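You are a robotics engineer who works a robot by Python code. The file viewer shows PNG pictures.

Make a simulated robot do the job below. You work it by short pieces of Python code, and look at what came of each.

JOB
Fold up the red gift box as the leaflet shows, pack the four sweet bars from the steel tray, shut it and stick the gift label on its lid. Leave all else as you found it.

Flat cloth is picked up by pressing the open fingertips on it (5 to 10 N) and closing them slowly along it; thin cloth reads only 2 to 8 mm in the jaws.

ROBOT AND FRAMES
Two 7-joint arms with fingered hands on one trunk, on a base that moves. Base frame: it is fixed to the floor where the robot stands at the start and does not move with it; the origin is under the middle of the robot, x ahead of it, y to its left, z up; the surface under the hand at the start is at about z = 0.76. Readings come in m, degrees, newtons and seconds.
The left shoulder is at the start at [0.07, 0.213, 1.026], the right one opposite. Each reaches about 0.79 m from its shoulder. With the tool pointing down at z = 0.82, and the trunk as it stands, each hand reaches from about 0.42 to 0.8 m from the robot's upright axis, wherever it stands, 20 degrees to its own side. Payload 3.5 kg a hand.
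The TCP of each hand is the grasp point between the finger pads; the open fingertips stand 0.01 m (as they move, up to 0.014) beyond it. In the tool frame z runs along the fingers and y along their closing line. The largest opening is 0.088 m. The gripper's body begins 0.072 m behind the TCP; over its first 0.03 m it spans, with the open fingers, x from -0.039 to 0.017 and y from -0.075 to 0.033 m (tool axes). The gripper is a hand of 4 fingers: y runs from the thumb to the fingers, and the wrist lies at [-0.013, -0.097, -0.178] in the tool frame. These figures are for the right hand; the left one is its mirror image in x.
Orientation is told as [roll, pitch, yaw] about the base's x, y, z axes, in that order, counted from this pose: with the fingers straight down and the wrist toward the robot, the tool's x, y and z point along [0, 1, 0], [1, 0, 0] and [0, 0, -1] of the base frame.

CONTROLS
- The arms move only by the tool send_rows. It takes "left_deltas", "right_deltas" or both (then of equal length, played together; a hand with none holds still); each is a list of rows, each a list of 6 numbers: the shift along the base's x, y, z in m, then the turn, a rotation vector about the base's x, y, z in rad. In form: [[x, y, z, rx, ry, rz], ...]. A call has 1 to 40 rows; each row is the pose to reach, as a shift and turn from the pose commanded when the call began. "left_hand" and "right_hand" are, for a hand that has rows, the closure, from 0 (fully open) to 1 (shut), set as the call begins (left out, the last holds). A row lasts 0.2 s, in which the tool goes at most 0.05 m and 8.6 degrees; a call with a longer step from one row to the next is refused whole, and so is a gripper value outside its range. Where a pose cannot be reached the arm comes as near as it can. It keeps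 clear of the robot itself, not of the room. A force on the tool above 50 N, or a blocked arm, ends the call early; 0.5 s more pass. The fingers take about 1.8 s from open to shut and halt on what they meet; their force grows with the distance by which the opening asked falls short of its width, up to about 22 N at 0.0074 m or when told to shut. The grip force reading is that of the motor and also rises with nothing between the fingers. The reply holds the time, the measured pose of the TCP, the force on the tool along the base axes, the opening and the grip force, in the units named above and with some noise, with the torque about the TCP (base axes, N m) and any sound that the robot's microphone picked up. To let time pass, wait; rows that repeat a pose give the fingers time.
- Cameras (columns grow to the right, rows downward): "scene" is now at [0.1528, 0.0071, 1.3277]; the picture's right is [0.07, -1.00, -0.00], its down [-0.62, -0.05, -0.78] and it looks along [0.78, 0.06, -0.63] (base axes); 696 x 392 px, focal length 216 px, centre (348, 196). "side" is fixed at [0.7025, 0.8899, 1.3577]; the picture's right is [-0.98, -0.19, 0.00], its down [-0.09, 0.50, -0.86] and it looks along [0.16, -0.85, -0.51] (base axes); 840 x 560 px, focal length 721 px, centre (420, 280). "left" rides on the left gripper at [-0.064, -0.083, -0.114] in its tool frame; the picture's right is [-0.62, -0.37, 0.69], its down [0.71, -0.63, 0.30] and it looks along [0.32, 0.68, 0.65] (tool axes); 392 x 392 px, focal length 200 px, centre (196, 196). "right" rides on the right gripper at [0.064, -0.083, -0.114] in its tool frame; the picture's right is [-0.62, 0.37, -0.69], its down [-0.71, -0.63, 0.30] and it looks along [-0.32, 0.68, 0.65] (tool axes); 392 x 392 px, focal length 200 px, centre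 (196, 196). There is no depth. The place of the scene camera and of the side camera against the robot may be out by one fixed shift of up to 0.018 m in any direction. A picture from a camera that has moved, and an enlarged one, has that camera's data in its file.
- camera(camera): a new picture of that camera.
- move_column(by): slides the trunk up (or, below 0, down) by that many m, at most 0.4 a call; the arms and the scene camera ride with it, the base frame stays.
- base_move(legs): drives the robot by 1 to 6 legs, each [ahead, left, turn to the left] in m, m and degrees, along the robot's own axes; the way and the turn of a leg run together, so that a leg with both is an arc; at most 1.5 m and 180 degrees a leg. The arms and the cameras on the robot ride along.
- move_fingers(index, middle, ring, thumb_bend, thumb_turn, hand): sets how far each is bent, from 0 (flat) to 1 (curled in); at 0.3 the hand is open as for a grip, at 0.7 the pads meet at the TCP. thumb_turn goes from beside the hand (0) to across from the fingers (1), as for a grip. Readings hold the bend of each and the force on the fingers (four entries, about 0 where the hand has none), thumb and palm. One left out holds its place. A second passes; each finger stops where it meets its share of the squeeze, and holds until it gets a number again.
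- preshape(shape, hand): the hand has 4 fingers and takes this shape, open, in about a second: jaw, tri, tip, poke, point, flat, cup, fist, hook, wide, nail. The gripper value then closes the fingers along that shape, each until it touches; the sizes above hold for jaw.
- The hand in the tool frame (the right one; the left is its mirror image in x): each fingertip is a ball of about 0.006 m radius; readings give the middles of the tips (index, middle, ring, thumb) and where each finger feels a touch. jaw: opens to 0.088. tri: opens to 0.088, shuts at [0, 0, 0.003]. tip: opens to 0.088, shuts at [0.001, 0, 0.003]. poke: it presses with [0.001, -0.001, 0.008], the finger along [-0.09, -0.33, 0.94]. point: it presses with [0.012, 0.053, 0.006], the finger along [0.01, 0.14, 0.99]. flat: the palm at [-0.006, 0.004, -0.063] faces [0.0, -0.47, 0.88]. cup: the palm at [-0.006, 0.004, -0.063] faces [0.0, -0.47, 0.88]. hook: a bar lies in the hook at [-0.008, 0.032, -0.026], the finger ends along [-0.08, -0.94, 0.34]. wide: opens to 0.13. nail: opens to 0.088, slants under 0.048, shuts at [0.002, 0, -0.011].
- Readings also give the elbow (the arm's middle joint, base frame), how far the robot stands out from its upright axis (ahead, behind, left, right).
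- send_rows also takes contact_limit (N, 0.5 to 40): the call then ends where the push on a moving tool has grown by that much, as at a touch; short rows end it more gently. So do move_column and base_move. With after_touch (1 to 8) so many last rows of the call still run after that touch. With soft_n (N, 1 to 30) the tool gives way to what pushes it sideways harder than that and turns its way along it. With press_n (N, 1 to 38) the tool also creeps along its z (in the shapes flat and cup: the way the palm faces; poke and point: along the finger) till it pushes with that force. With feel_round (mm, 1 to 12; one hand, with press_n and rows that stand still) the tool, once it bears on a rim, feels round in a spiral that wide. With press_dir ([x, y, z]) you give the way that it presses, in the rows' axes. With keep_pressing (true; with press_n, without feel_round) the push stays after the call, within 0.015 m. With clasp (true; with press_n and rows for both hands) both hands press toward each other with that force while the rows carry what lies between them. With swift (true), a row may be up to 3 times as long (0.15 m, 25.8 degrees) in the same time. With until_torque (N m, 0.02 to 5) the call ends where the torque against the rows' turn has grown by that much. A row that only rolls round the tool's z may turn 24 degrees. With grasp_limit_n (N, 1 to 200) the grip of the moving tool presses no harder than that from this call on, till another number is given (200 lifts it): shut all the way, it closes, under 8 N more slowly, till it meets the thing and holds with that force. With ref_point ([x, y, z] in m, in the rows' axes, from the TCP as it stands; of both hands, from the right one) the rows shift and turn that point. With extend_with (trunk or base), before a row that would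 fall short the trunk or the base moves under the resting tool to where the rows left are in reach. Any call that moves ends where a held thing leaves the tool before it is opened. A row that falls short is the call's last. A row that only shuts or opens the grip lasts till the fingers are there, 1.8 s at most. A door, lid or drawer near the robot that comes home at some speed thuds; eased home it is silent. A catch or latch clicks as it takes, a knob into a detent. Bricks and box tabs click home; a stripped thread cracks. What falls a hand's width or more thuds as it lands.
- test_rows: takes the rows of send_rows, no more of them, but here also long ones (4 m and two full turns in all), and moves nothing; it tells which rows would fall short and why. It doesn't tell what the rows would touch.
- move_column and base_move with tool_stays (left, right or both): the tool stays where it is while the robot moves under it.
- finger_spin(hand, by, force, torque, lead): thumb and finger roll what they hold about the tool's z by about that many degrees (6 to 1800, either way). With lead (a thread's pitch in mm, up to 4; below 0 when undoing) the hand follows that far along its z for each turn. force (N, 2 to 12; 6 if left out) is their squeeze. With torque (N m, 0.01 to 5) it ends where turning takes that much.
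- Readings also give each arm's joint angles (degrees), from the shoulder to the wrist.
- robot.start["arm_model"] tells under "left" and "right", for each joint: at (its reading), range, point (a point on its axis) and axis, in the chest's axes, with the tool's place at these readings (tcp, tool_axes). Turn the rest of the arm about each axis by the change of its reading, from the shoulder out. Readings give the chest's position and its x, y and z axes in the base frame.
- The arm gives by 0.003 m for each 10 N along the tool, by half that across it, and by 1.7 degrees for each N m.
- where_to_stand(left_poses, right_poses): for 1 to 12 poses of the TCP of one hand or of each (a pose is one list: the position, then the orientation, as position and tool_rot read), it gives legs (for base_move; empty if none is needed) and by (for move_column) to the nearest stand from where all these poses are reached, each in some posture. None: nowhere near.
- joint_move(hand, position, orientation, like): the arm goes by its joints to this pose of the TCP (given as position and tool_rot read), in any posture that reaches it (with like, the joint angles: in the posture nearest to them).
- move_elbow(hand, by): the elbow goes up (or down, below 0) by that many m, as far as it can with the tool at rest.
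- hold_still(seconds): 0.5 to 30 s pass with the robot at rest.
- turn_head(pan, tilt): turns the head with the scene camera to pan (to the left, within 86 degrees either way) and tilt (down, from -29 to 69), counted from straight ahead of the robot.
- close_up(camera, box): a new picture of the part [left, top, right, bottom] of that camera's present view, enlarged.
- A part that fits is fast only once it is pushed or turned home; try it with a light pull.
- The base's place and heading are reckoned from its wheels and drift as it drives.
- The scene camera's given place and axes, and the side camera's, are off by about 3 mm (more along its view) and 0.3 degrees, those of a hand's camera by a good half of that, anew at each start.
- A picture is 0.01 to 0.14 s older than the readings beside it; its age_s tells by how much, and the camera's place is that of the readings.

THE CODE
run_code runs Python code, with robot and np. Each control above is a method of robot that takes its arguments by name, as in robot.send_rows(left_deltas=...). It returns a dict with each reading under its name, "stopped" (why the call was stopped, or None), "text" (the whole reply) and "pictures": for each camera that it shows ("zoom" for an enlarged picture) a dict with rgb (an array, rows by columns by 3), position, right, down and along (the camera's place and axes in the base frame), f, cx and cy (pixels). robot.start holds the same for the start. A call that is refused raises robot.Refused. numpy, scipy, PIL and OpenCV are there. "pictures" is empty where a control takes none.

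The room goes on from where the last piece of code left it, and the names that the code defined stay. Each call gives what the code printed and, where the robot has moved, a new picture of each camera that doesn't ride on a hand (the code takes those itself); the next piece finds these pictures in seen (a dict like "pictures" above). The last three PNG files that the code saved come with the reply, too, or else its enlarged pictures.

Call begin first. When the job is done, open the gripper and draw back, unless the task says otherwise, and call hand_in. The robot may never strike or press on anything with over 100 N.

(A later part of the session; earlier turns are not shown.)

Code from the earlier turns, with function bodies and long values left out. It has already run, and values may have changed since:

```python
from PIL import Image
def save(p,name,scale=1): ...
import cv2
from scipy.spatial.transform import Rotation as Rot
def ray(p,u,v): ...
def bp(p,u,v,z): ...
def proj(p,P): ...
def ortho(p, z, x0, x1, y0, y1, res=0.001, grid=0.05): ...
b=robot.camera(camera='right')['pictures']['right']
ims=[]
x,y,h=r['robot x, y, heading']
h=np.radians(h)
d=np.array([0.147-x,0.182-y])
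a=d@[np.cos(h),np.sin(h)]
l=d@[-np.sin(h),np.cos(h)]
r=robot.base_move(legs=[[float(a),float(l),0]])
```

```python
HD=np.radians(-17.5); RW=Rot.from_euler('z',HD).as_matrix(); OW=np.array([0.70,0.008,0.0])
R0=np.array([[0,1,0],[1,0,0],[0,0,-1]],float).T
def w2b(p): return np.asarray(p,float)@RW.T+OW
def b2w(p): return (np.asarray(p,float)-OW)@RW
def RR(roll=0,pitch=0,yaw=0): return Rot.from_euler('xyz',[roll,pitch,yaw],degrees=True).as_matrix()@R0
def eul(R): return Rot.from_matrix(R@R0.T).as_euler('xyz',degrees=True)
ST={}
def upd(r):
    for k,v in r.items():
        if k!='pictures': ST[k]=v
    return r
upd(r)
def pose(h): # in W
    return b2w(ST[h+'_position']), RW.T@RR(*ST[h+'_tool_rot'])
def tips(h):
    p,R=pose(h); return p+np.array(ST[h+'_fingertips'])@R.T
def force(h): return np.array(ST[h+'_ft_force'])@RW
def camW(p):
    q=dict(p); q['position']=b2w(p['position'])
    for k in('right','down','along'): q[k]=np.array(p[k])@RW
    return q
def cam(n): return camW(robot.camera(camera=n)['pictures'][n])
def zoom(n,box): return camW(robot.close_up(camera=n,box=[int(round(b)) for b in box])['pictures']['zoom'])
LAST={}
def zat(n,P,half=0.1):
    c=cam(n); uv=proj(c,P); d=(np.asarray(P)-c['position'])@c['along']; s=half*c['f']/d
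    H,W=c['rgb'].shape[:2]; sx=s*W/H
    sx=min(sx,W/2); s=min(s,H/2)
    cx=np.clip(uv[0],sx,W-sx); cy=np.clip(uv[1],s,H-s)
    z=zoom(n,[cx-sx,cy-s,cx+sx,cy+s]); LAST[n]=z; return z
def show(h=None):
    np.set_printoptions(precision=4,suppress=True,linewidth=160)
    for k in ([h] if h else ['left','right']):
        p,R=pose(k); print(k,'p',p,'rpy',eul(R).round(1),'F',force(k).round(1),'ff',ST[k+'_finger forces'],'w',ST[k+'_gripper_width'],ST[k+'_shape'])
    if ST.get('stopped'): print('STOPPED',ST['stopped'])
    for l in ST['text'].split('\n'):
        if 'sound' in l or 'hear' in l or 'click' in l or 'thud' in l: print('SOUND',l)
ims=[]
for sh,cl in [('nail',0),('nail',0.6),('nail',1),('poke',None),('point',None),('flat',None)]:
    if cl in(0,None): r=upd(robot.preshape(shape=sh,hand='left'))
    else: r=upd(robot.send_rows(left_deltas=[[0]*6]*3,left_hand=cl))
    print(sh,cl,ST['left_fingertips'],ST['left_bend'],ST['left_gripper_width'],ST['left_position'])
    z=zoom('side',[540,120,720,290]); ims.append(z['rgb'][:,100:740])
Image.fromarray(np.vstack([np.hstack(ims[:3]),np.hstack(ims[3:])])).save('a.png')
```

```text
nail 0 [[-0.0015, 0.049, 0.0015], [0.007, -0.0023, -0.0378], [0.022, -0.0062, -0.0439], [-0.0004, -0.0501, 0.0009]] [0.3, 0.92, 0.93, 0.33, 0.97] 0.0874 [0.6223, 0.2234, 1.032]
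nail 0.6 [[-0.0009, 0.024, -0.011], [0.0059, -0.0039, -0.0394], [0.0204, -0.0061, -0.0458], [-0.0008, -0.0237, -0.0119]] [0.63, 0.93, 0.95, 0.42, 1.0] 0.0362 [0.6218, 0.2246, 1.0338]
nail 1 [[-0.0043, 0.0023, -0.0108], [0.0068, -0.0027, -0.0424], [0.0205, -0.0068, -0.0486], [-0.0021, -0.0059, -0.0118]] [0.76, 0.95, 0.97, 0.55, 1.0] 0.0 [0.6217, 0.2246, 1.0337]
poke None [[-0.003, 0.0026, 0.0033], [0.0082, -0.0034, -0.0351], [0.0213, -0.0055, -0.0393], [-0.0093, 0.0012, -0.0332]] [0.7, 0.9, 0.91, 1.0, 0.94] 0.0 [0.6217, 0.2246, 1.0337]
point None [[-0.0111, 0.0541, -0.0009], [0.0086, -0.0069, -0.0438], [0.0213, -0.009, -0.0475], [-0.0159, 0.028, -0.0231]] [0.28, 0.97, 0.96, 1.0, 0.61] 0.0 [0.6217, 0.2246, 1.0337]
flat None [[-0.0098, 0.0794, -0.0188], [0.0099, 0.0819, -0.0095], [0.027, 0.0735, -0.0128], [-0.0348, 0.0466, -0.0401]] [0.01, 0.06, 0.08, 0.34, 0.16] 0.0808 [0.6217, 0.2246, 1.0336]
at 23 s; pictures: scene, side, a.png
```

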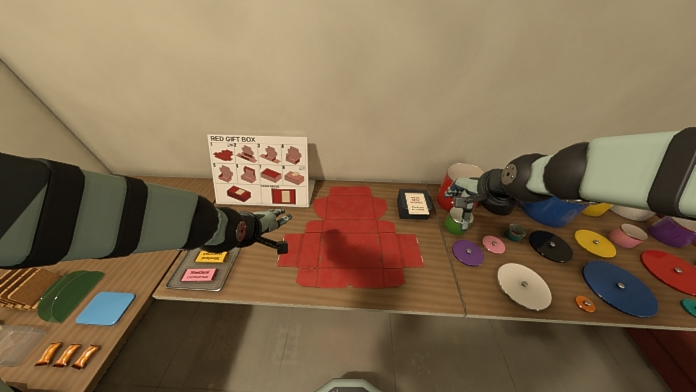

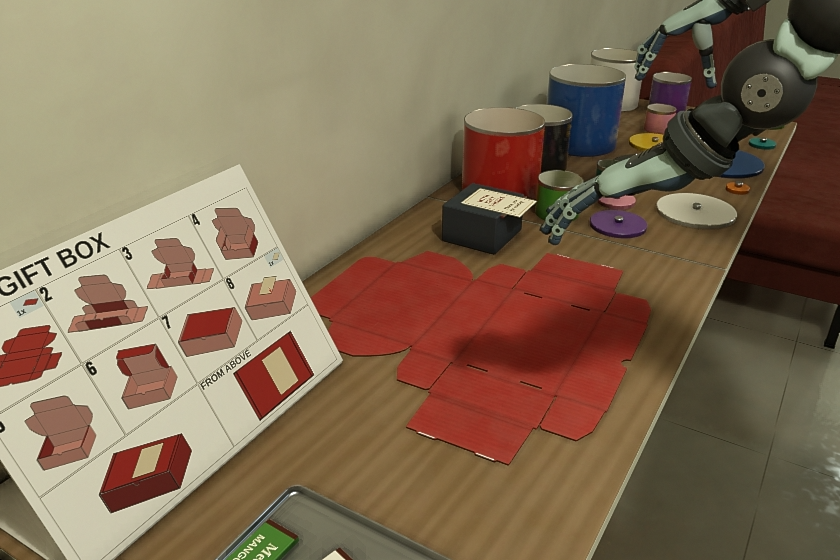

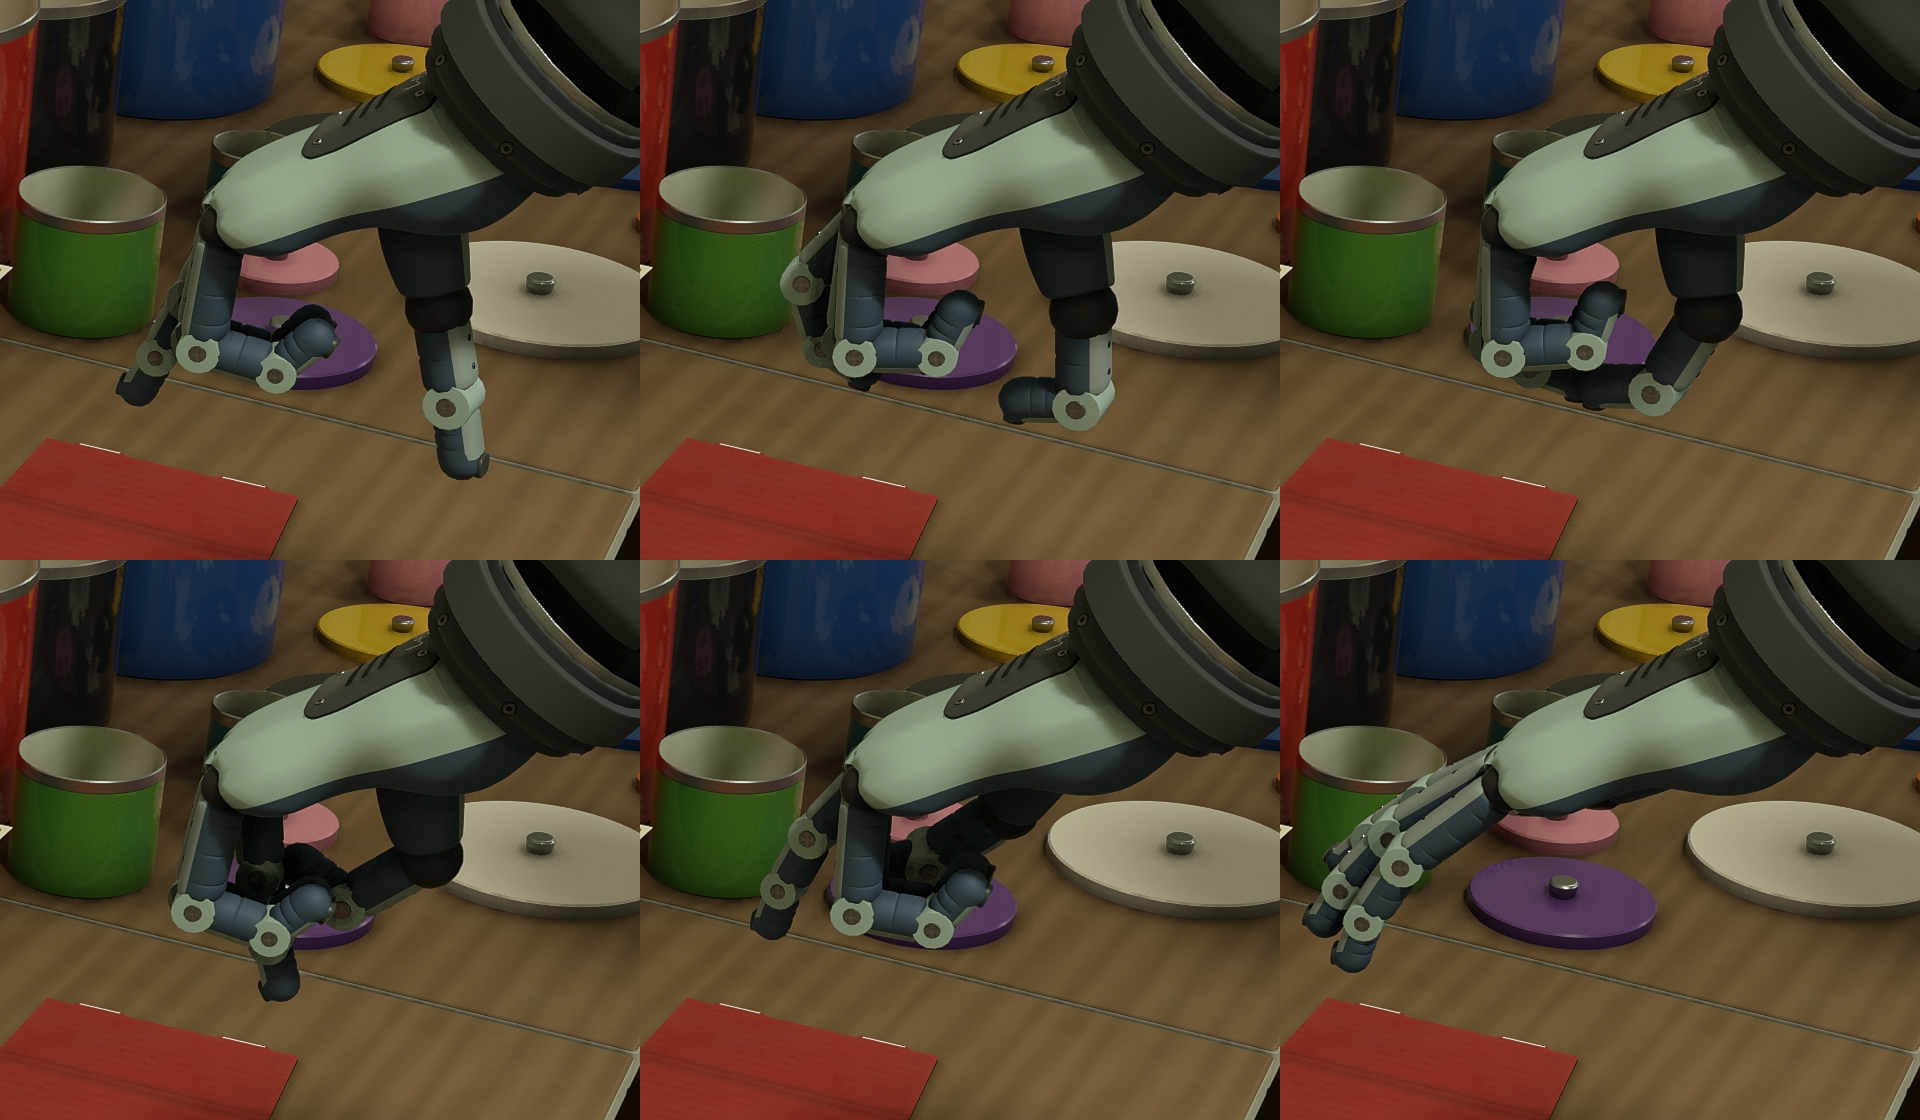

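```python
def dense(wps,p0,R0_,step=0.03,rstep=6.0):
    out=[]; p,R=np.array(p0),R0_
    for q,Q in wps:
        q=np.asarray(q,float); Q=R if Q is None else Q
        rv=Rot.from_matrix(Q@R.T).as_rotvec()
        n=max(1,int(np.ceil(max(np.linalg.norm(q-p)/step,np.degrees(np.linalg.norm(rv))/rstep)-1e-6)))
        for i in range(1,n+1):
            out.append((p+(q-p)*i/n,Rot.from_rotvec(rv*i/n).as_matrix()@R))
        p,R=q,Q
    return out
def torows(ps,p0,Rs):
    return [[float(x) for x in np.r_[RW@(p-p0),RW@Rot.from_matrix(R@Rs.T).as_rotvec()]] for p,R in ps]
def path(h,wps,step=0.03,rstep=6.0,hand=None,hold=0,test=False,**kw):
    p0,Rs=pose(h); ps=dense(wps,p0,Rs,step,rstep); ps+= [ps[-1]]*hold
    if test:
        k=max(1,int(np.ceil(len(ps)/40))); ps=ps[::-1][::k][::-1]
        r=robot.test_rows(**{h+'_deltas':torows(ps,p0,Rs)}); print(r['text']); return r
    while ps:
        ch,ps=ps[:40],ps[40:]
        a={h+'_deltas':torows(ch,p0,Rs)}
        if hand is not None: a[h+'_hand']=hand
        r=upd(robot.send_rows(**a,**kw))
        if r['stopped']: print('stopped:',r['stopped']); break
        p0,Rs=ch[-1]
    return r
def go(h,p,R=None,**kw): return path(h,[(p,R)],**kw)
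def rel(h,d,**kw): p,R=pose(h); return path(h,[(p+np.asarray(d,float),R)],**kw)
def shape(h,s): return upd(robot.preshape(shape=s,hand=h))
def grip(h,c,n=3,**kw): return upd(robot.send_rows(**{h+'_deltas':[[0]*6]*n,h+'_hand':c},**kw))
shape('left','jaw')
show()
go('left',[-0.05,0.16,0.95],RR(0,0,-20),test=True)
go('left',[-0.05,0.16,0.95],RR(0,0,-20))
go('right',[-0.05,-0.18,0.97],RR(0,0,20))
show()
a=cam('left'); b=cam('right')
Image.fromarray(np.hstack([a['rgb'],b['rgb']])).resize((1568,784),Image.LANCZOS).save('a.png')
Image.fromarray(np.hstack([ortho(a,0.762,-0.25,0.4,-0.3,0.3,0.0008),ortho(b,0.762,-0.25,0.4,-0.3,0.3,0.0008)])).save('b.png')
print(ST['text'])
```

```text
left p [-0.1398  0.183   1.0337] rpy [0.  0.2 0.1] F [-0.1  0.6  0.2] ff [0.0, 0.0, 0.1, 0.0, 0.1, 0.0] w 0.0839 jaw
right p [-0.0946 -0.2483  1.0957] rpy [0.  0.2 0.1] F [-0.1 -0.3 -0.1] ff [0.1, 0.1, 0.0, 0.0, 0.0, 0.1] w 0.0878 jaw
every row is in reach
left fingertips at the last pose, as now bent (base frame): [[0.738, 0.14, 0.947], [0.748, 0.15, 0.946], [0.757, 0.161, 0.95], [0.661, 0.195, 0.945]]
left p [-0.0488  0.1598  0.9487] rpy [  0.1   0.  -20. ] F [ 0.1 -0.5  0.4] ff [0.0, 0.0, 0.0, 0.0, 0.1, 0.1] w 0.0821 jaw
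right p [-0.0518 -0.1821  0.9702] rpy [-0.2  0.2 19.5] F [-0.5  0.4 -1.1] ff [0.0, 0.0, 0.0, 0.1, 0.0, 0.0] w 0.0878 jaw
time_s: 28.1
left_position: [0.7015, 0.1751, 0.9487]
left_tool_rot: [0.1, 0.0, -37.5]
left_ft_force: [-0.1, -0.5, 0.4]
left_wrist_torque: [0.02, -0.03, -0.01]
left_gripper_width: 0.0821
left_grasp_force: 0.1
left_shape: jaw
left_bend: [0.3, 0.3, 0.3, 0.34, 0.98]
left_finger forces: [0.0, 0.0, 0.0, 0.0, 0.1, 0.1]
left_fingertips: [[-0.005, 0.0507, 0.0024], [0.0094, 0.0506, 0.0033], [0.0226, 0.0503, 0.0002], [-0.0002, -0.0497, 0.0011]]
left_joint angles: [138.8, 6.1, 4.4, 113.7, -6.3, 9.3, -22.3]
left_elbow: [0.4963, 0.3275, 1.379]
right_position: [0.5958, -0.1501, 0.9702]
right_tool_rot: [-0.2, 0.2, 2.0]
right_ft_force: [-0.4, 0.5, -1.1]
right_wrist_torque: [0.0, 0.01, 0.02]
right_gripper_width: 0.0878
right_grasp_force: 0.1
right_shape: jaw
right_bend: [0.3, 0.3, 0.3, 0.3, 0.97]
right_finger forces: [0.0, 0.0, 0.0, 0.1, 0.0, 0.0]
right_fingertips: [[0.005, 0.0488, 0.0025], [-0.0089, 0.0495, 0.0038], [-0.0234, 0.0498, 0.0003], [-0.0003, -0.0502, 0.0015]]
right_joint angles: [143.0, 10.5, 2.9, 114.9, -5.5, 5.8, -25.6]
right_elbow: [0.3277, -0.1526, 1.391]
right joints allow a turn about the tool's z of: [130.0, -210.0]
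trunk travel left (down, up): [-0.739, 0.101]
robot x, y, heading: [0.1479, 0.1822, -17.5]
stands out: [0.593, 0.265, 0.293, 0.32]
chest position: [0.1536, 0.1803, 1.1758]
chest axes: [[0.9542, -0.2991, -0.0031], [0.2991, 0.9542, 0.0001], [0.0029, -0.001, 1.0]]
head pan, tilt: [0.1, 44.9]
at 28 s; pictures: scene, side, a.png, b.png
```

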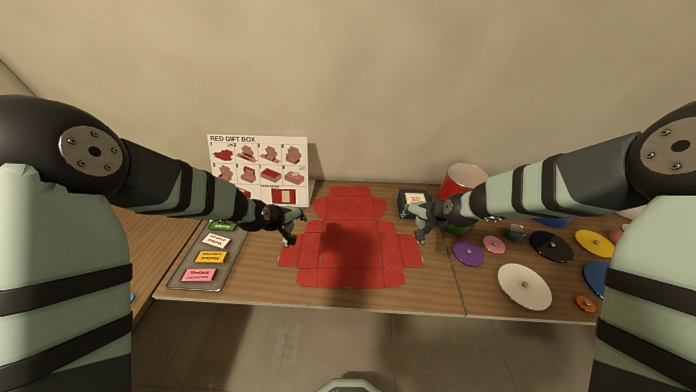

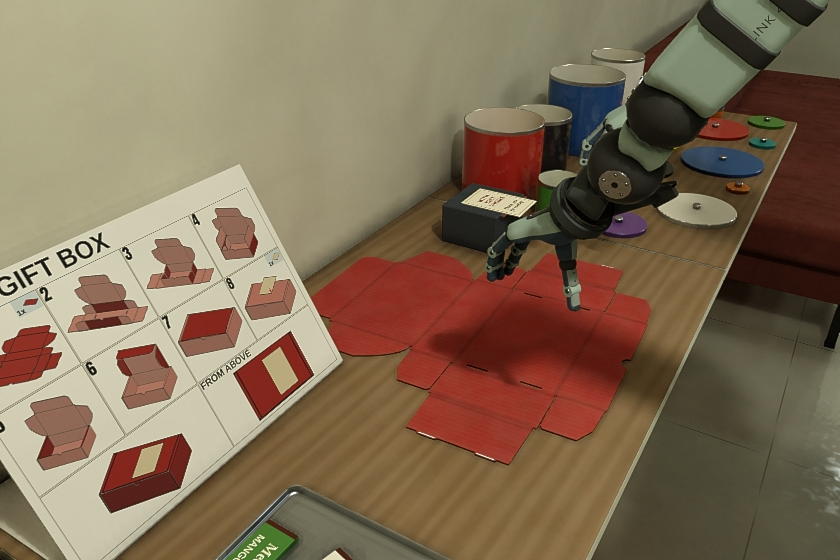

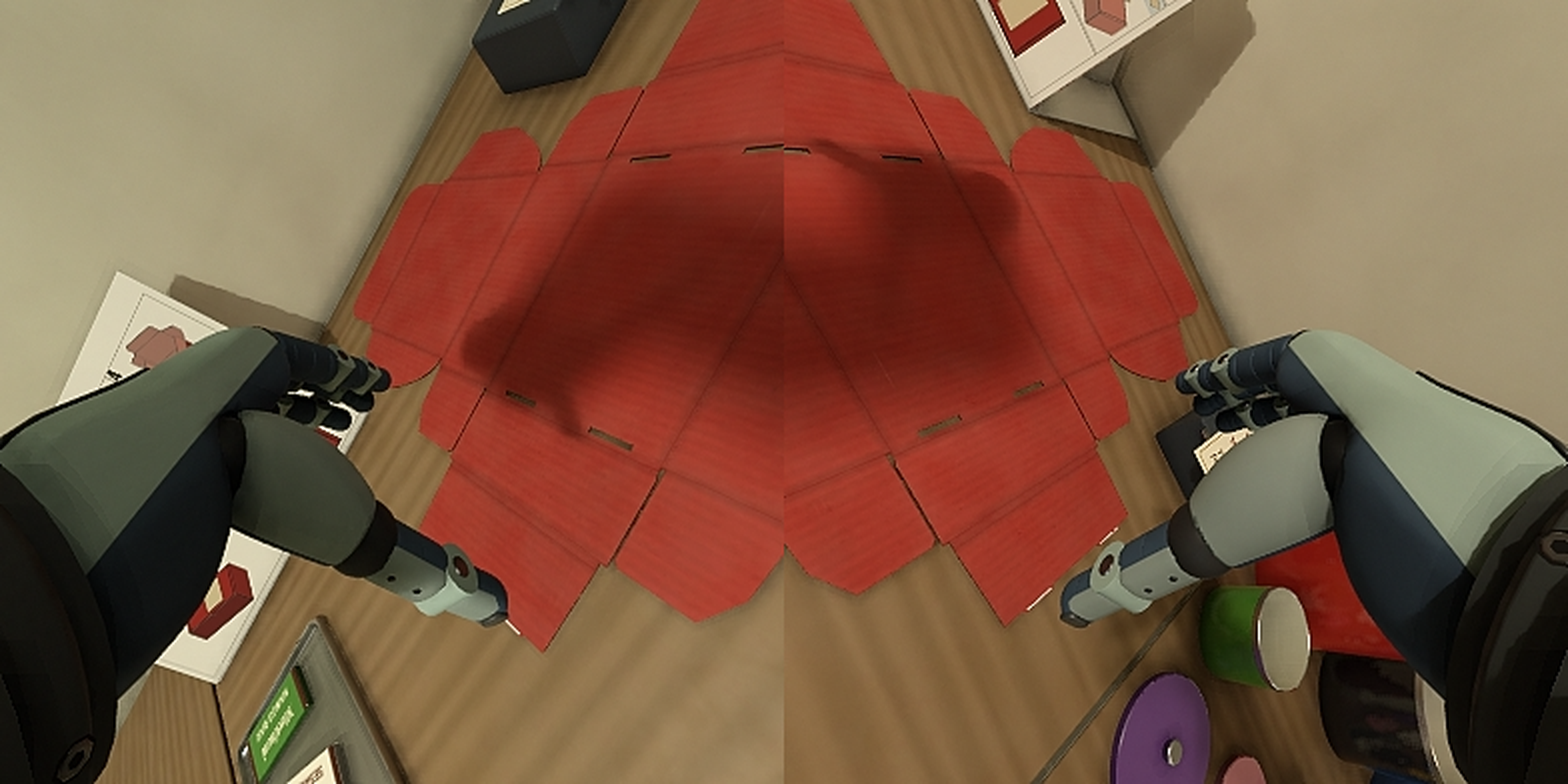

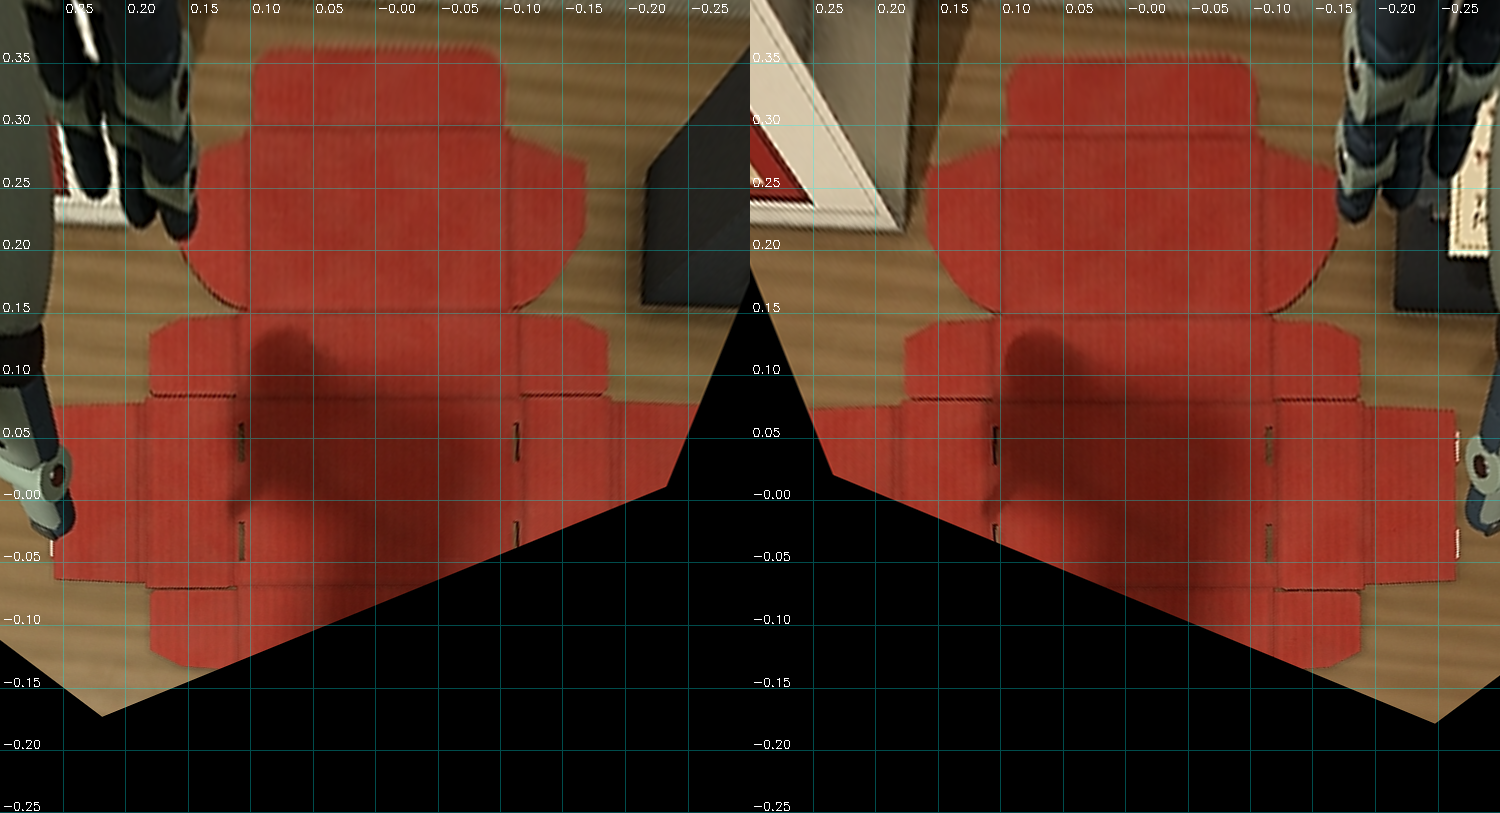

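```python
def touch(h,d,lim=2.0,step=0.002):
    return rel(h,d,step=step,contact_limit=lim)
def still(s=0.6): return upd(robot.hold_still(seconds=s))
shape('left','poke'); shape('right','poke')
for h,pts,yaw in [('left',[(-0.17,0.10),(0.0,0.06)],-20),('right',[(-0.17,-0.10),(0.0,-0.06)],20)]:
    for (u,v) in pts:
        go(h,[u,v,0.82],RR(0,0,yaw)); go(h,[u,v,0.785])
        still(); f0=force(h)
        touch(h,[0,0,-0.03],2.0,0.001); still()
        print(h,u,v,'tip',tips(h)[0],'F',force(h)-f0,ST[h+'_finger forces'])
        rel(h,[0,0,0.05])
    go(h,[-0.05,0.2*np.sign(v),0.92])
```

```text
stopped: stopped in row 20 (left hand): the force on the tool changed by as much as was asked; the commanded pose now lies on the row's line, as far along as the tool got
left -0.17 0.1 tip [-0.1722  0.0972  0.7666] F [0.0352 0.2208 1.4   ] [0.8, 0.0, 0.0, 0.0, 0.1, 0.0]
stopped: stopped in row 15 (left hand): the force on the tool changed by as much as was asked; the commanded pose now lies on the row's line, as far along as the tool got
left 0.0 0.06 tip [-0.0006  0.0597  0.771 ] F [-2.0226  0.0963  0.3   ] [0.3, 0.0, 0.0, 0.0, 0.0, 0.0]
stopped: stopped in row 22 (right hand): the force on the tool changed by as much as was asked; the commanded pose now lies on the row's line, as far along as the tool got
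right -0.17 -0.1 tip [-0.1697 -0.0971  0.7677] F [-0.2457  0.4468 -1.1   ] [0.1, 0.0, 0.0, 0.0, 0.1, 0.0]
stopped: stopped in row 16 (right hand): the force on the tool changed by as much as was asked; the commanded pose now lies on the row's line, as far along as the tool got
right 0.0 -0.06 tip [-0.0016 -0.0563  0.7698] F [ 0.3566  0.5318 -0.5   ] [0.0, 0.0, 0.0, 0.0, 0.1, 0.0]
at 72 s; pictures: scene, side
```

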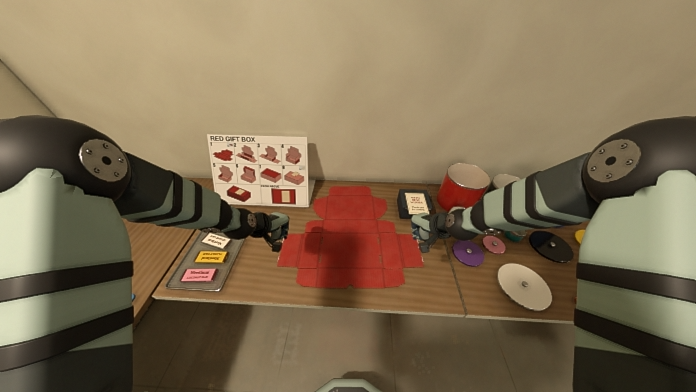

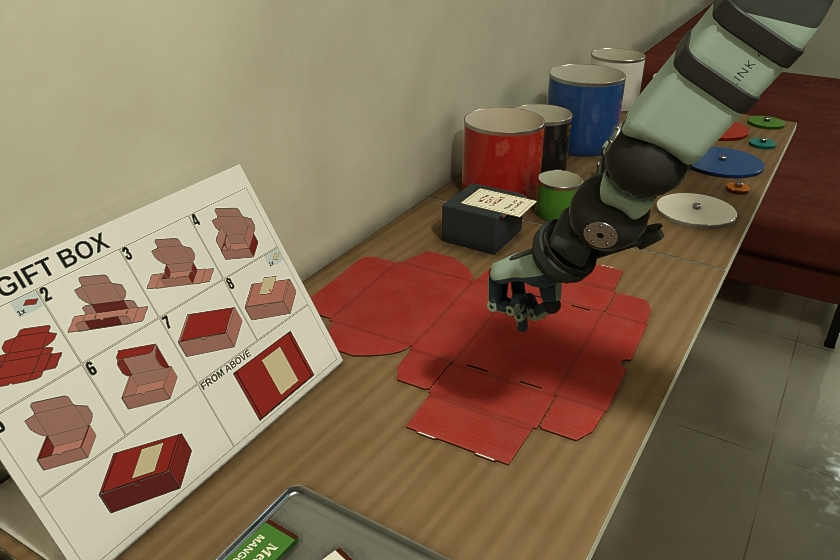

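```python
go('left',[-0.16,0.22,1.0],RR(0,0,-20)); go('right',[-0.16,-0.22,1.0],RR(0,0,20))
ZT=0.7605; ZC=0.763
z=zoom('side',[300,235,670,480])
Image.fromarray(ortho(z,ZC,-0.18,0.38,-0.3,0.3,0.0005,0.02)).save('a.png')
robot.turn_head(pan=0,tilt=50)
z2=zat('scene',[0.1,0,ZC],0.24)
Image.fromarray(ortho(z2,ZC,-0.18,0.38,-0.3,0.3,0.0005,0.02)).save('b.png')
```

```text
at 76 s; pictures: scene, side, a.png, b.png
```

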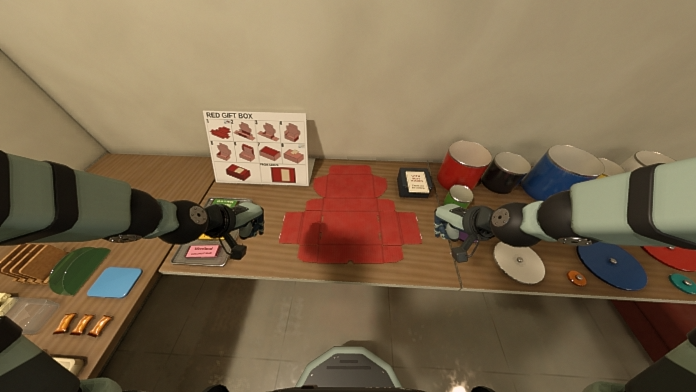

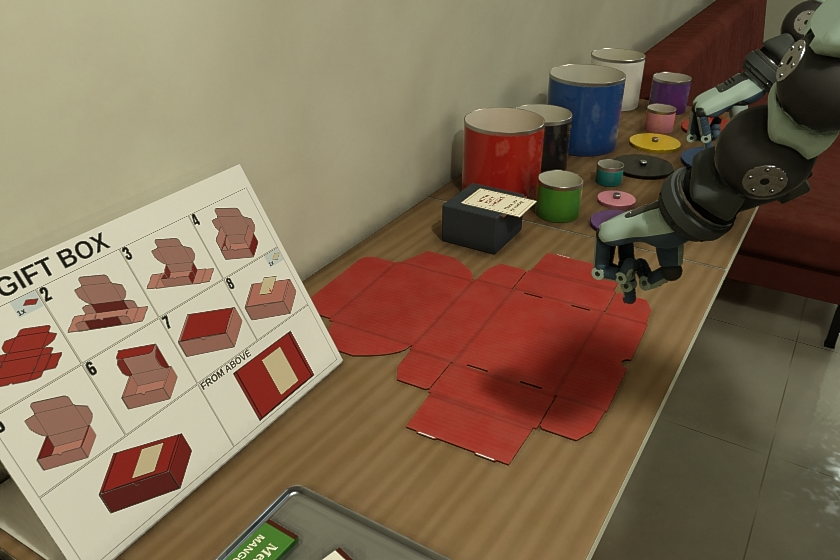

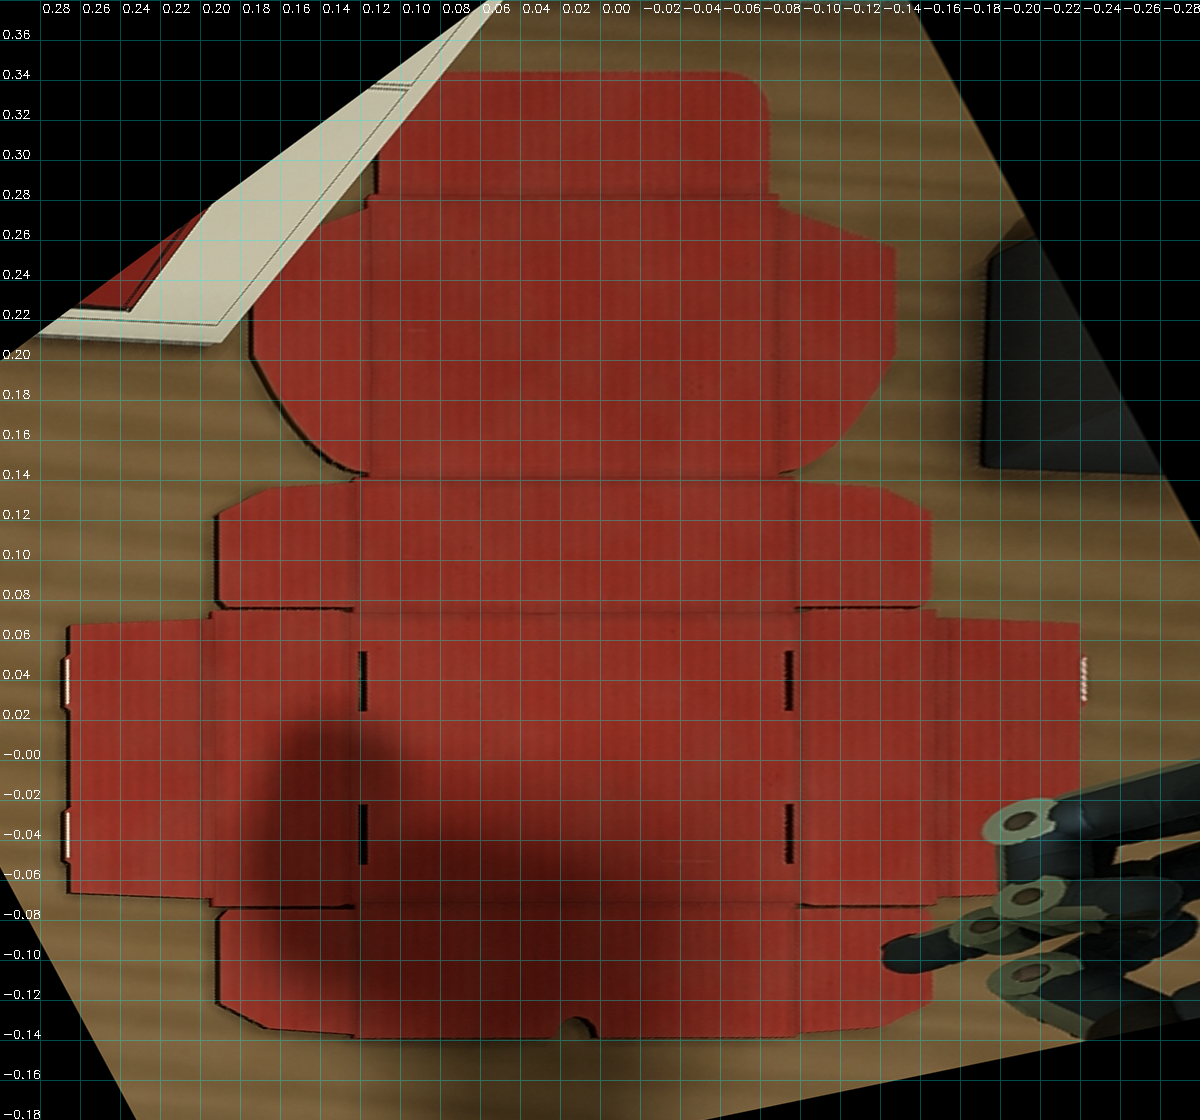

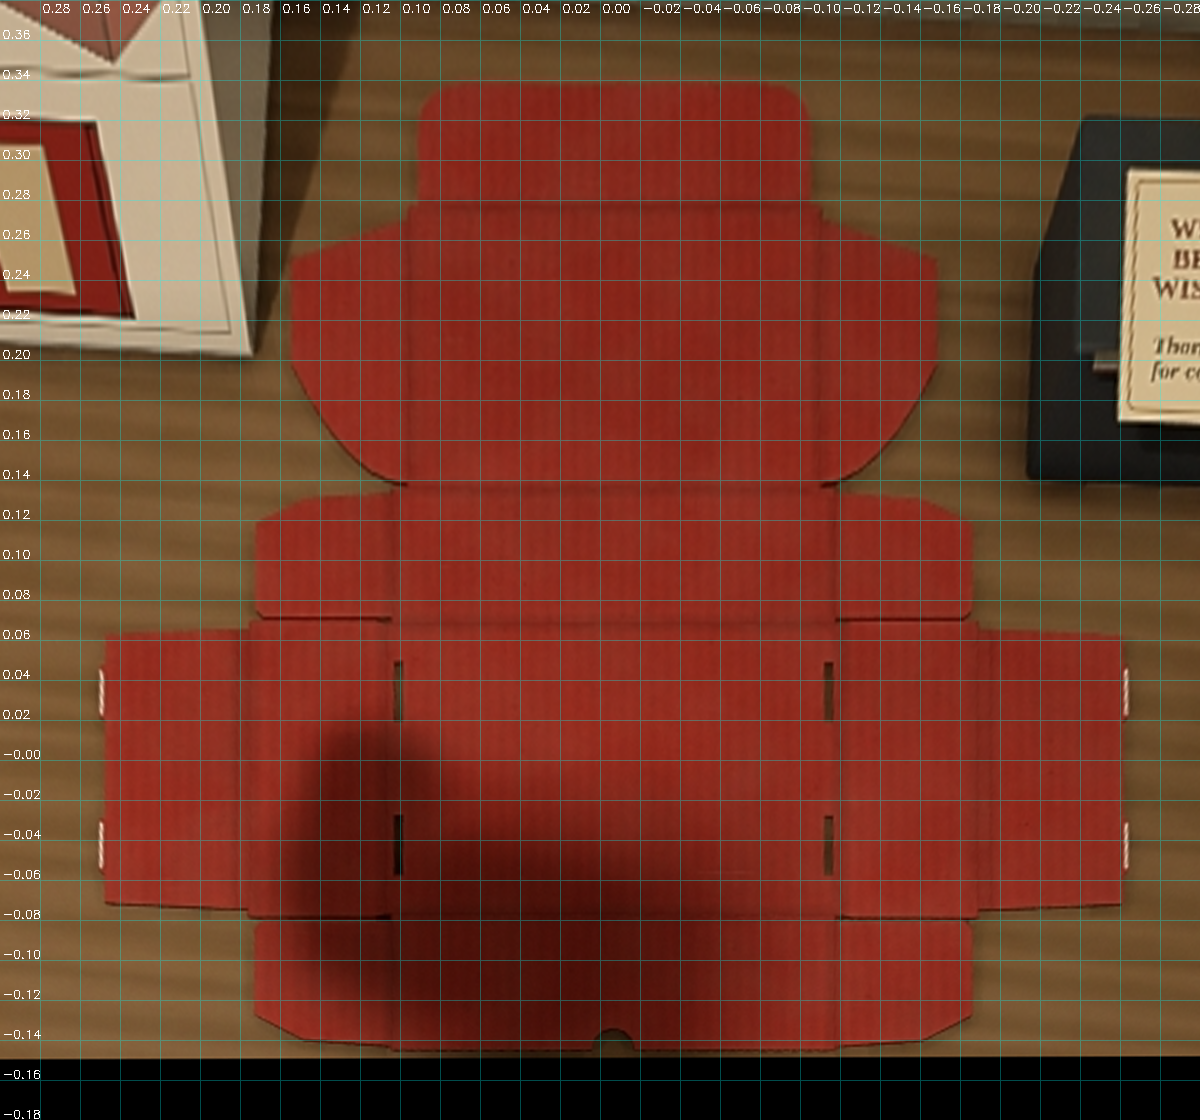

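```python
CAL=[]
def snap(h):
    still(0.5); c=cam(h); c['tool']=pose(h); c['name']=h; CAL.append(c)
zs=zoom('side',[300,235,670,480]); zs['name']='side'; z2['name']='scene'
for h,s in [('left',1),('right',-1)]:
    for (u,v,z,ro,pi,ya) in [(-0.1,0.12,0.93,0,0,0),(-0.05,0.10,0.85,0,0,-20),(0.03,0.12,0.9,0,10,-60),(0.0,0.05,1.0,0,20,-30),(-0.05,-0.02,0.86,0,10,10),(0.05,0.14,0.86,0,0,-85)]:
        go(h,[u,v*s,z],RR(ro,pi,ya*s)); snap(h)
    go(h,[-0.16,0.25*s,1.0],RR(0,0,-20*s))
zs=zoom('side',[300,235,670,480]); zs['name']='side'
ims=[ortho(c,ZC,-0.18,0.38,-0.3,0.3,0.0015,0.05) for c in CAL]
Image.fromarray(np.vstack([np.hstack(ims[i*4:i*4+4]) for i in range(3)])).save('a.png')
```

```text
at 116 s; pictures: scene, side, a.png
```

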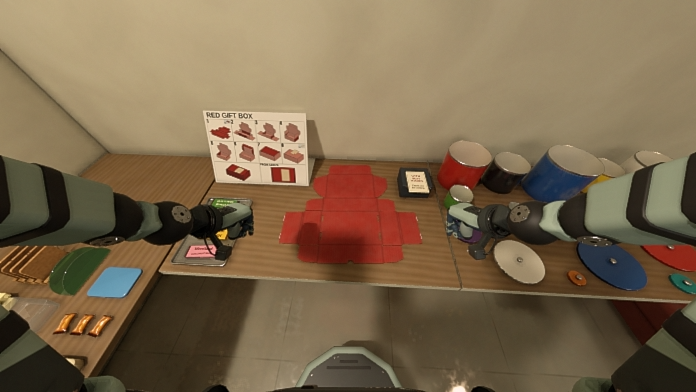

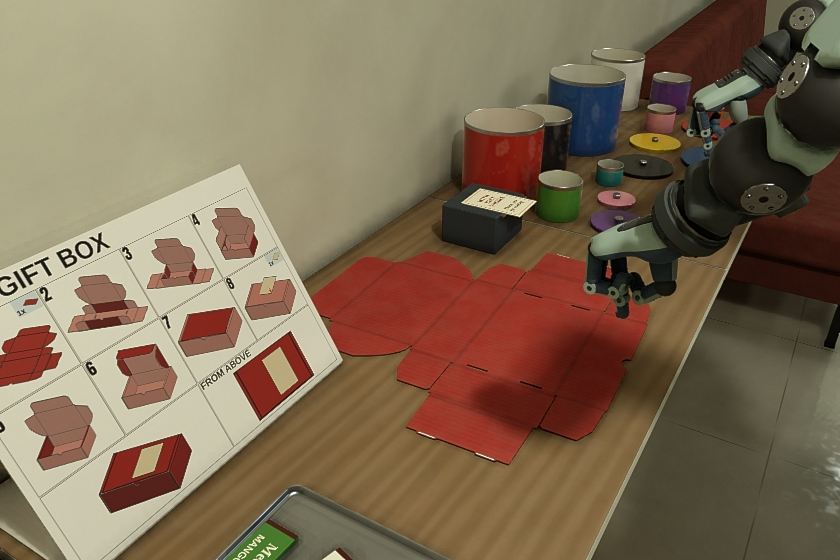

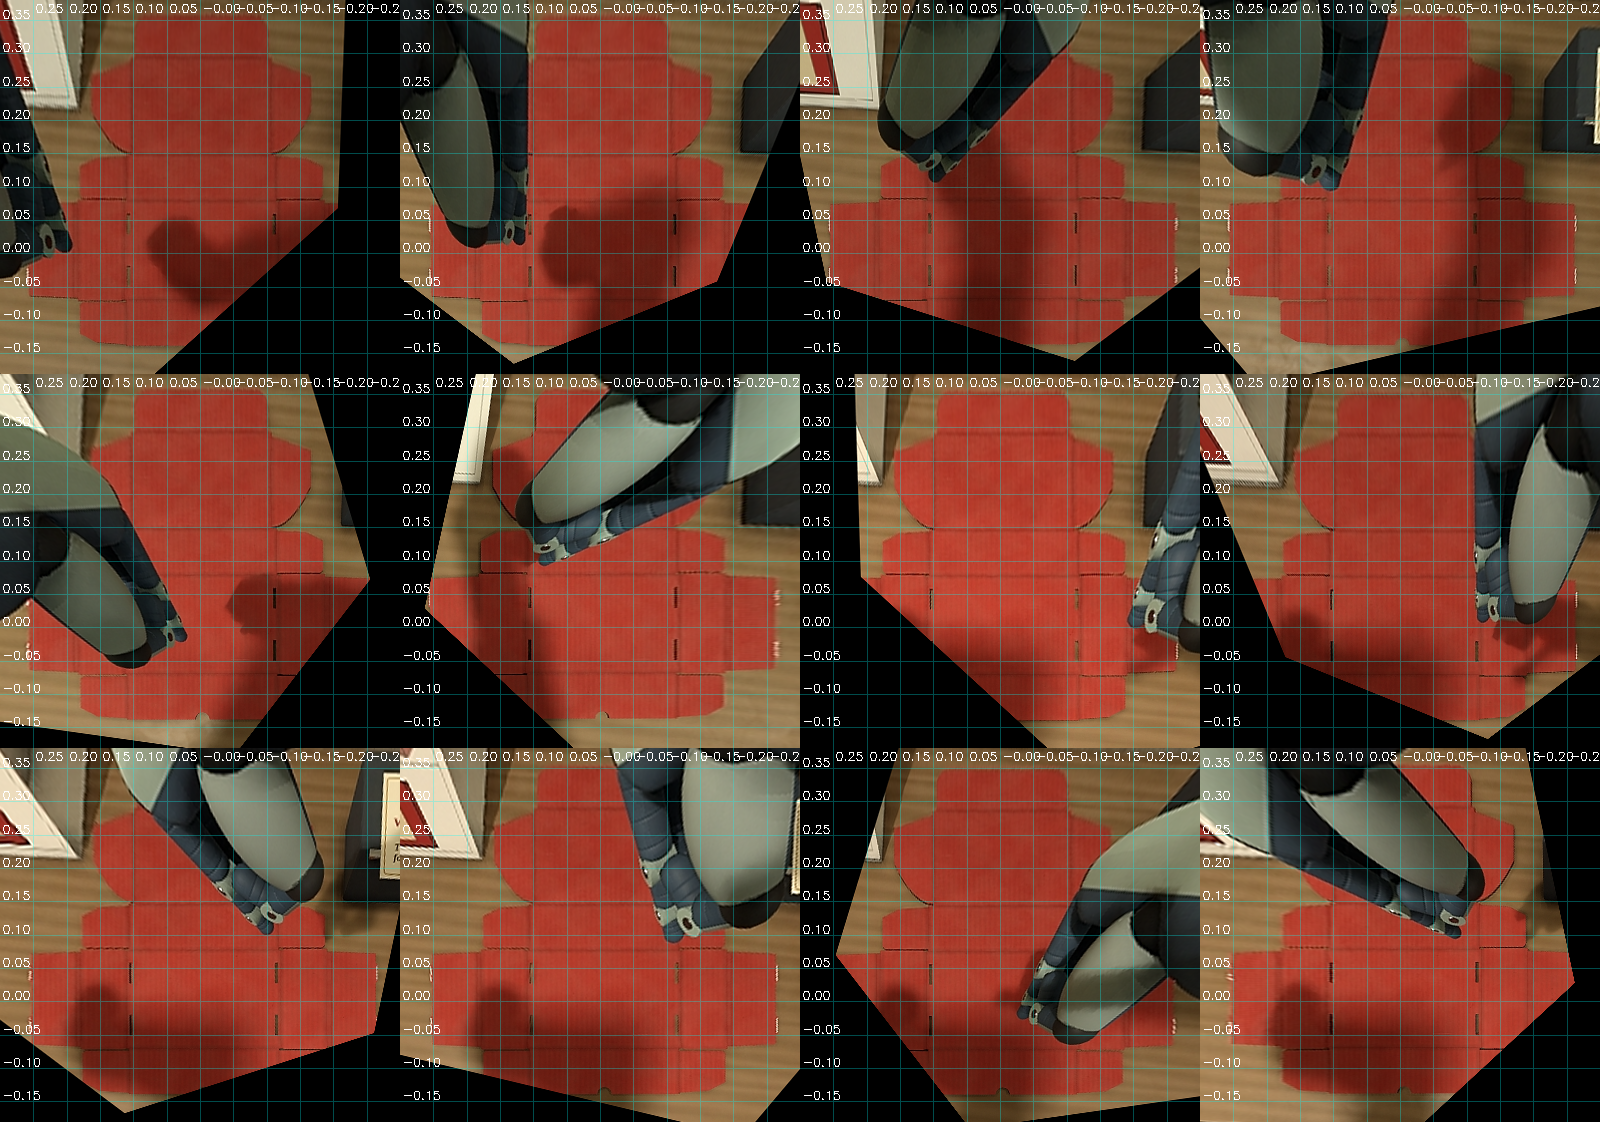

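```python
from scipy.optimize import least_squares
B=(-0.2,0.40,-0.32,0.32); res=0.001
def redn(im):
    f=cv2.GaussianBlur(im.astype(np.float32),(0,0),1.0); return np.clip(((f[...,0]-f[...,1])/(f[...,0]+f[...,1]+8)-0.25)/0.3,0,1).astype(np.float32)
ref=redn(ortho(z2,ZC,*B,res,0))
FE=[(0.0345,0.101),(-0.0425,0.101),(0.0345,-0.1145),(-0.0425,-0.1145),(-0.14,-0.0065),(-0.134,0.16),(-0.134,-0.174),(-0.072,0.247),(-0.072,-0.26),(0.063,0.247),(0.063,-0.26),(0.125,0.16),(0.125,-0.174),(0.137,0.115),(0.137,-0.128),(0.252,0.154),(0.252,-0.168),(0.275,0.094),(0.275,-0.108),(0.333,0.083),(0.333,-0.097),(-0.078,0.174),(-0.078,-0.187),(0.069,0.174),(0.069,-0.187)]
obs=[]; ALL=CAL+[zs,z2]; hw=20; sw=24
for ci,c in enumerate(ALL):
    im=redn(ortho(c,ZC,*B,res,0))
    for fi,(u,v) in enumerate(FE):
        r0=int(round((B[1]-u)/res)); c0=int(round((B[3]-v)/res))
        t=ref[r0-hw:r0+hw+1,c0-hw:c0+hw+1]; s=im[r0-hw-sw:r0+hw+sw+1,c0-hw-sw:c0+hw+sw+1]
        m=cv2.matchTemplate(s,t,cv2.TM_CCOEFF_NORMED); _,mx,_,(j,i)=cv2.minMaxLoc(m)
        if mx<0.85 or min(i,j)<1 or max(i,j)>=2*sw: continue
        di=0.5*(m[i-1,j]-m[i+1,j])/(m[i-1,j]-2*m[i,j]+m[i+1,j]); dj=0.5*(m[i,j-1]-m[i,j+1])/(m[i,j-1]-2*m[i,j]+m[i,j+1])
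        P=np.array([B[1]-(r0+i+di-sw)*res,B[3]-(c0+j+dj-sw)*res,ZC]); uv=proj(c,P)
        H,W=c['rgb'].shape[:2]
        if not(12<uv[0]<W-12 and 12<uv[1]<H-12): continue
        obs.append((ci,fi,uv))
print(len(obs))
NM=['left','right','side','scene']
def corr(c,x):
    q=dict(c); M=np.stack([c['right'],c['down'],c['along']],1)
    q['position']=c['position']+M@x[:3]; M2=M@Rot.from_rotvec(x[3:6]).as_matrix()
    q['right'],q['down'],q['along']=M2.T; return q
def resid(x):
    cs=[corr(c,x[6*NM.index(c['name']):][:6]) for c in ALL]
    for c in cs:
        if c['name'] in('side','scene'): c['position']=c['position']+x[24:27]
    F=x[27:].reshape(-1,2); out=[]
    for ci,fi,uv in obs: out+=list((bp(cs[ci],*uv,ZC-0.0005)[:2]-F[fi])/0.001)
    out+=list(x[:24]/np.array([.002,.002,.003,.003,.003,.003]*2+[.003,.003,.005,.005,.005,.005]*2)); out+=list(x[24:27]/0.012)
    return np.array(out)
x0=np.r_[np.zeros(27),np.array(FE).ravel()]
sol=least_squares(resid,x0,loss='soft_l1',x_scale=0.001)
print(np.median(np.abs(sol.fun)),sol.x[:24].reshape(4,6),sol.x[24:27]); print(sol.x[27:].reshape(-1,2))
XC=sol.x.copy()
```

```text
218
0.41489688838414196 [[-0.0001 -0.0011 -0.0021 -0.0028  0.0025 -0.0021]
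 [ 0.0011 -0.0023 -0.0015 -0.     -0.0009 -0.003 ]
 [ 0.001   0.0011 -0.0009  0.0041 -0.0023 -0.0013]
 [ 0.0001 -0.0018 -0.0007  0.005  -0.0024 -0.0036]] [-0.0032  0.0022  0.0086]
[[ 0.0437  0.1066]
 [-0.0341  0.1063]
 [ 0.0447 -0.1127]
 [-0.0332 -0.1131]
 [-0.1342 -0.0037]
 [-0.1282  0.1659]
 [-0.1265 -0.1742]
 [-0.065   0.2549]
 [-0.0623 -0.2613]
 [ 0.0718  0.2558]
 [ 0.0745 -0.2613]
 [ 0.1363  0.1676]
 [ 0.1378 -0.1737]
 [ 0.1488  0.1208]
 [ 0.1501 -0.1253]
 [ 0.2668  0.162 ]
 [ 0.2681 -0.1669]
 [ 0.2903  0.1008]
 [ 0.2913 -0.1052]
 [ 0.35    0.0895]
 [ 0.3512 -0.0937]
 [-0.0713  0.1805]
 [-0.0727 -0.1995]
 [ 0.079   0.1811]
 [ 0.0807 -0.1864]]
at 116 s; pictures: none, as the robot has not moved
```

```python
def fixc(c,n):
    q=corr(c,XC[6*NM.index(n):][:6])
    if n in('side','scene'): q['position']=q['position']+XC[24:27]
    q['name']=n; return q
def cam(n): return fixc(camW(robot.camera(camera=n)['pictures'][n]),n)
def zoom(n,box): return fixc(camW(robot.close_up(camera=n,box=[int(round(b)) for b in box])['pictures']['zoom']),n)
# box model (flat coords a along u, b along v), box frame origin centre of floor
D2=0.075; W2=0.1155; WH=0.0675; EW=0.1135; LW=0.1045; LD=0.1425; TK=0.062; SH=0.069; SP=0.007; SI=0.0665
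def mir(P): return [(a,-b) for a,b in P]
PAN={}
PAN['floor']=(None,None,None,[(-D2,-W2),(D2,-W2),(D2,W2),(-D2,W2)])
# name: parent, hinge point, outward dir, polygon
PAN['F']=('floor',(-D2,0),(-1,0),[(-D2,-EW),(-D2-WH,-EW),(-D2-WH,EW),(-D2,EW)])
PAN['B']=('floor',(D2,0),(1,0),[(D2,-EW),(D2+WH,-EW),(D2+WH,EW),(D2,EW)])
ear=[(D2+.002,EW),(D2+.002,.177),(D2+.006,.182),(D2+.05,.182),(D2+.062,.157),(D2+.066,EW)]
for s,n in[(1,'L'),(-1,'R')]:
    f=(lambda P:P) if s==1 else mir
    PAN['eB'+n]=('B',(0,s*EW),(0,s),f(ear))
    PAN['eF'+n]=('F',(0,s*EW),(0,s),f([(-a,b) for a,b in ear]))
    PAN['S'+n]=('floor',(0,s*W2),(0,s),f([(-D2,W2),(-D2,W2+SH),(D2,W2+SH),(D2,W2)]))
    PAN['P'+n]=('S'+n,(0,s*(W2+SH)),(0,s),f([(-.0715,W2+SH),(-.0715,W2+SH+SP),(.0715,W2+SH+SP),(.0715,W2+SH)]))
    PAN['I'+n]=('P'+n,(0,s*(W2+SH+SP)),(0,s),f([(-.0715,W2+SH+SP),(-.0685,W2+SH+SP+SI),(.0685,W2+SH+SP+SI),(.0715,W2+SH+SP)]))
L0=D2+WH
PAN['lid']=('B',(L0,0),(1,0),[(L0,-LW),(L0+LD,-LW),(L0+LD,LW),(L0,LW)])
PAN['T']=('lid',(L0+LD,0),(1,0),[(L0+LD,-.1),(L0+LD+TK-.015,-.1),(L0+LD+TK,-.085),(L0+LD+TK,.085),(L0+LD+TK-.015,.1),(L0+LD,.1)])
for s,n in[(1,'L'),(-1,'R')]:
    f=(lambda P:P) if s==1 else mir
    PAN['f'+n]=('lid',(0,s*LW),(0,s),f([(L0+.002,LW),(L0+.006,.12),(L0+.018,.135),(L0+.04,.152),(L0+.063,.164),(L0+.118,.164),(L0+.138,LW)]))
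BOX={'u':0.0053,'v':-0.0032,'yaw':0.27}; ANG={k:0.0 for k in PAN}
def frames(box=None,ang=None):
    box=box or BOX; ang=ang or ANG; T={}
    T['floor']=(Rot.from_euler('z',box['yaw'],degrees=True).as_matrix(),np.array([box['u'],box['v'],ZC]))
    for k,(par,hp,od,poly) in PAN.items():
        if par is None: continue
        ax=np.cross([od[0],od[1],0],[0,0,1.]); Rk=Rot.from_rotvec(ax*np.radians(ang[k])).as_matrix(); h=np.array([hp[0],hp[1],0])
        Rp,tp=T[par]; T[k]=(Rp@Rk,tp+Rp@(h-Rk@h))
    return T
def PT(k,a,b,n=0,box=None,ang=None):
    R,t=frames(box,ang)[k]; return R@np.array([a,b,n])+t
def overlay(c,scale=1.0,box=None,ang=None,only=None,pts=None):
    im=cv2.resize(c['rgb'],None,fx=scale,fy=scale,interpolation=cv2.INTER_CUBIC); T=frames(box,ang); ov=im.copy()
    for k,(par,hp,od,poly) in PAN.items():
        if only is not None and k not in only: continue
        R,t=T[k]; P=np.array([[a,b,0] for a,b in poly])@R.T+t
        if ((P-c['position'])@c['along']).min()<0.01: continue
        uv=(proj(c,P)+0.5)*scale-0.5
        cv2.polylines(ov,[np.round(uv*16).astype(np.int32)],True,(0,255,255),1,cv2.LINE_AA,4)
    for P in (pts if pts is not None else []):
        uv=(proj(c,P)+0.5)*scale-0.5; cv2.circle(ov,(int(uv[0]),int(uv[1])),4,(255,255,0),1,cv2.LINE_AA)
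    return cv2.addWeighted(ov,0.6,im,0.4,0)
def sv(im,n): Image.fromarray(im).save(n)
sv(overlay(zoom('side',[300,235,670,480]),1.7,pts=tips('left')),'a.png')
sv(overlay(zat('scene',[0.1,0,ZC],0.26),2),'b.png')
```

```text
at 116 s; pictures: a.png, b.png
```

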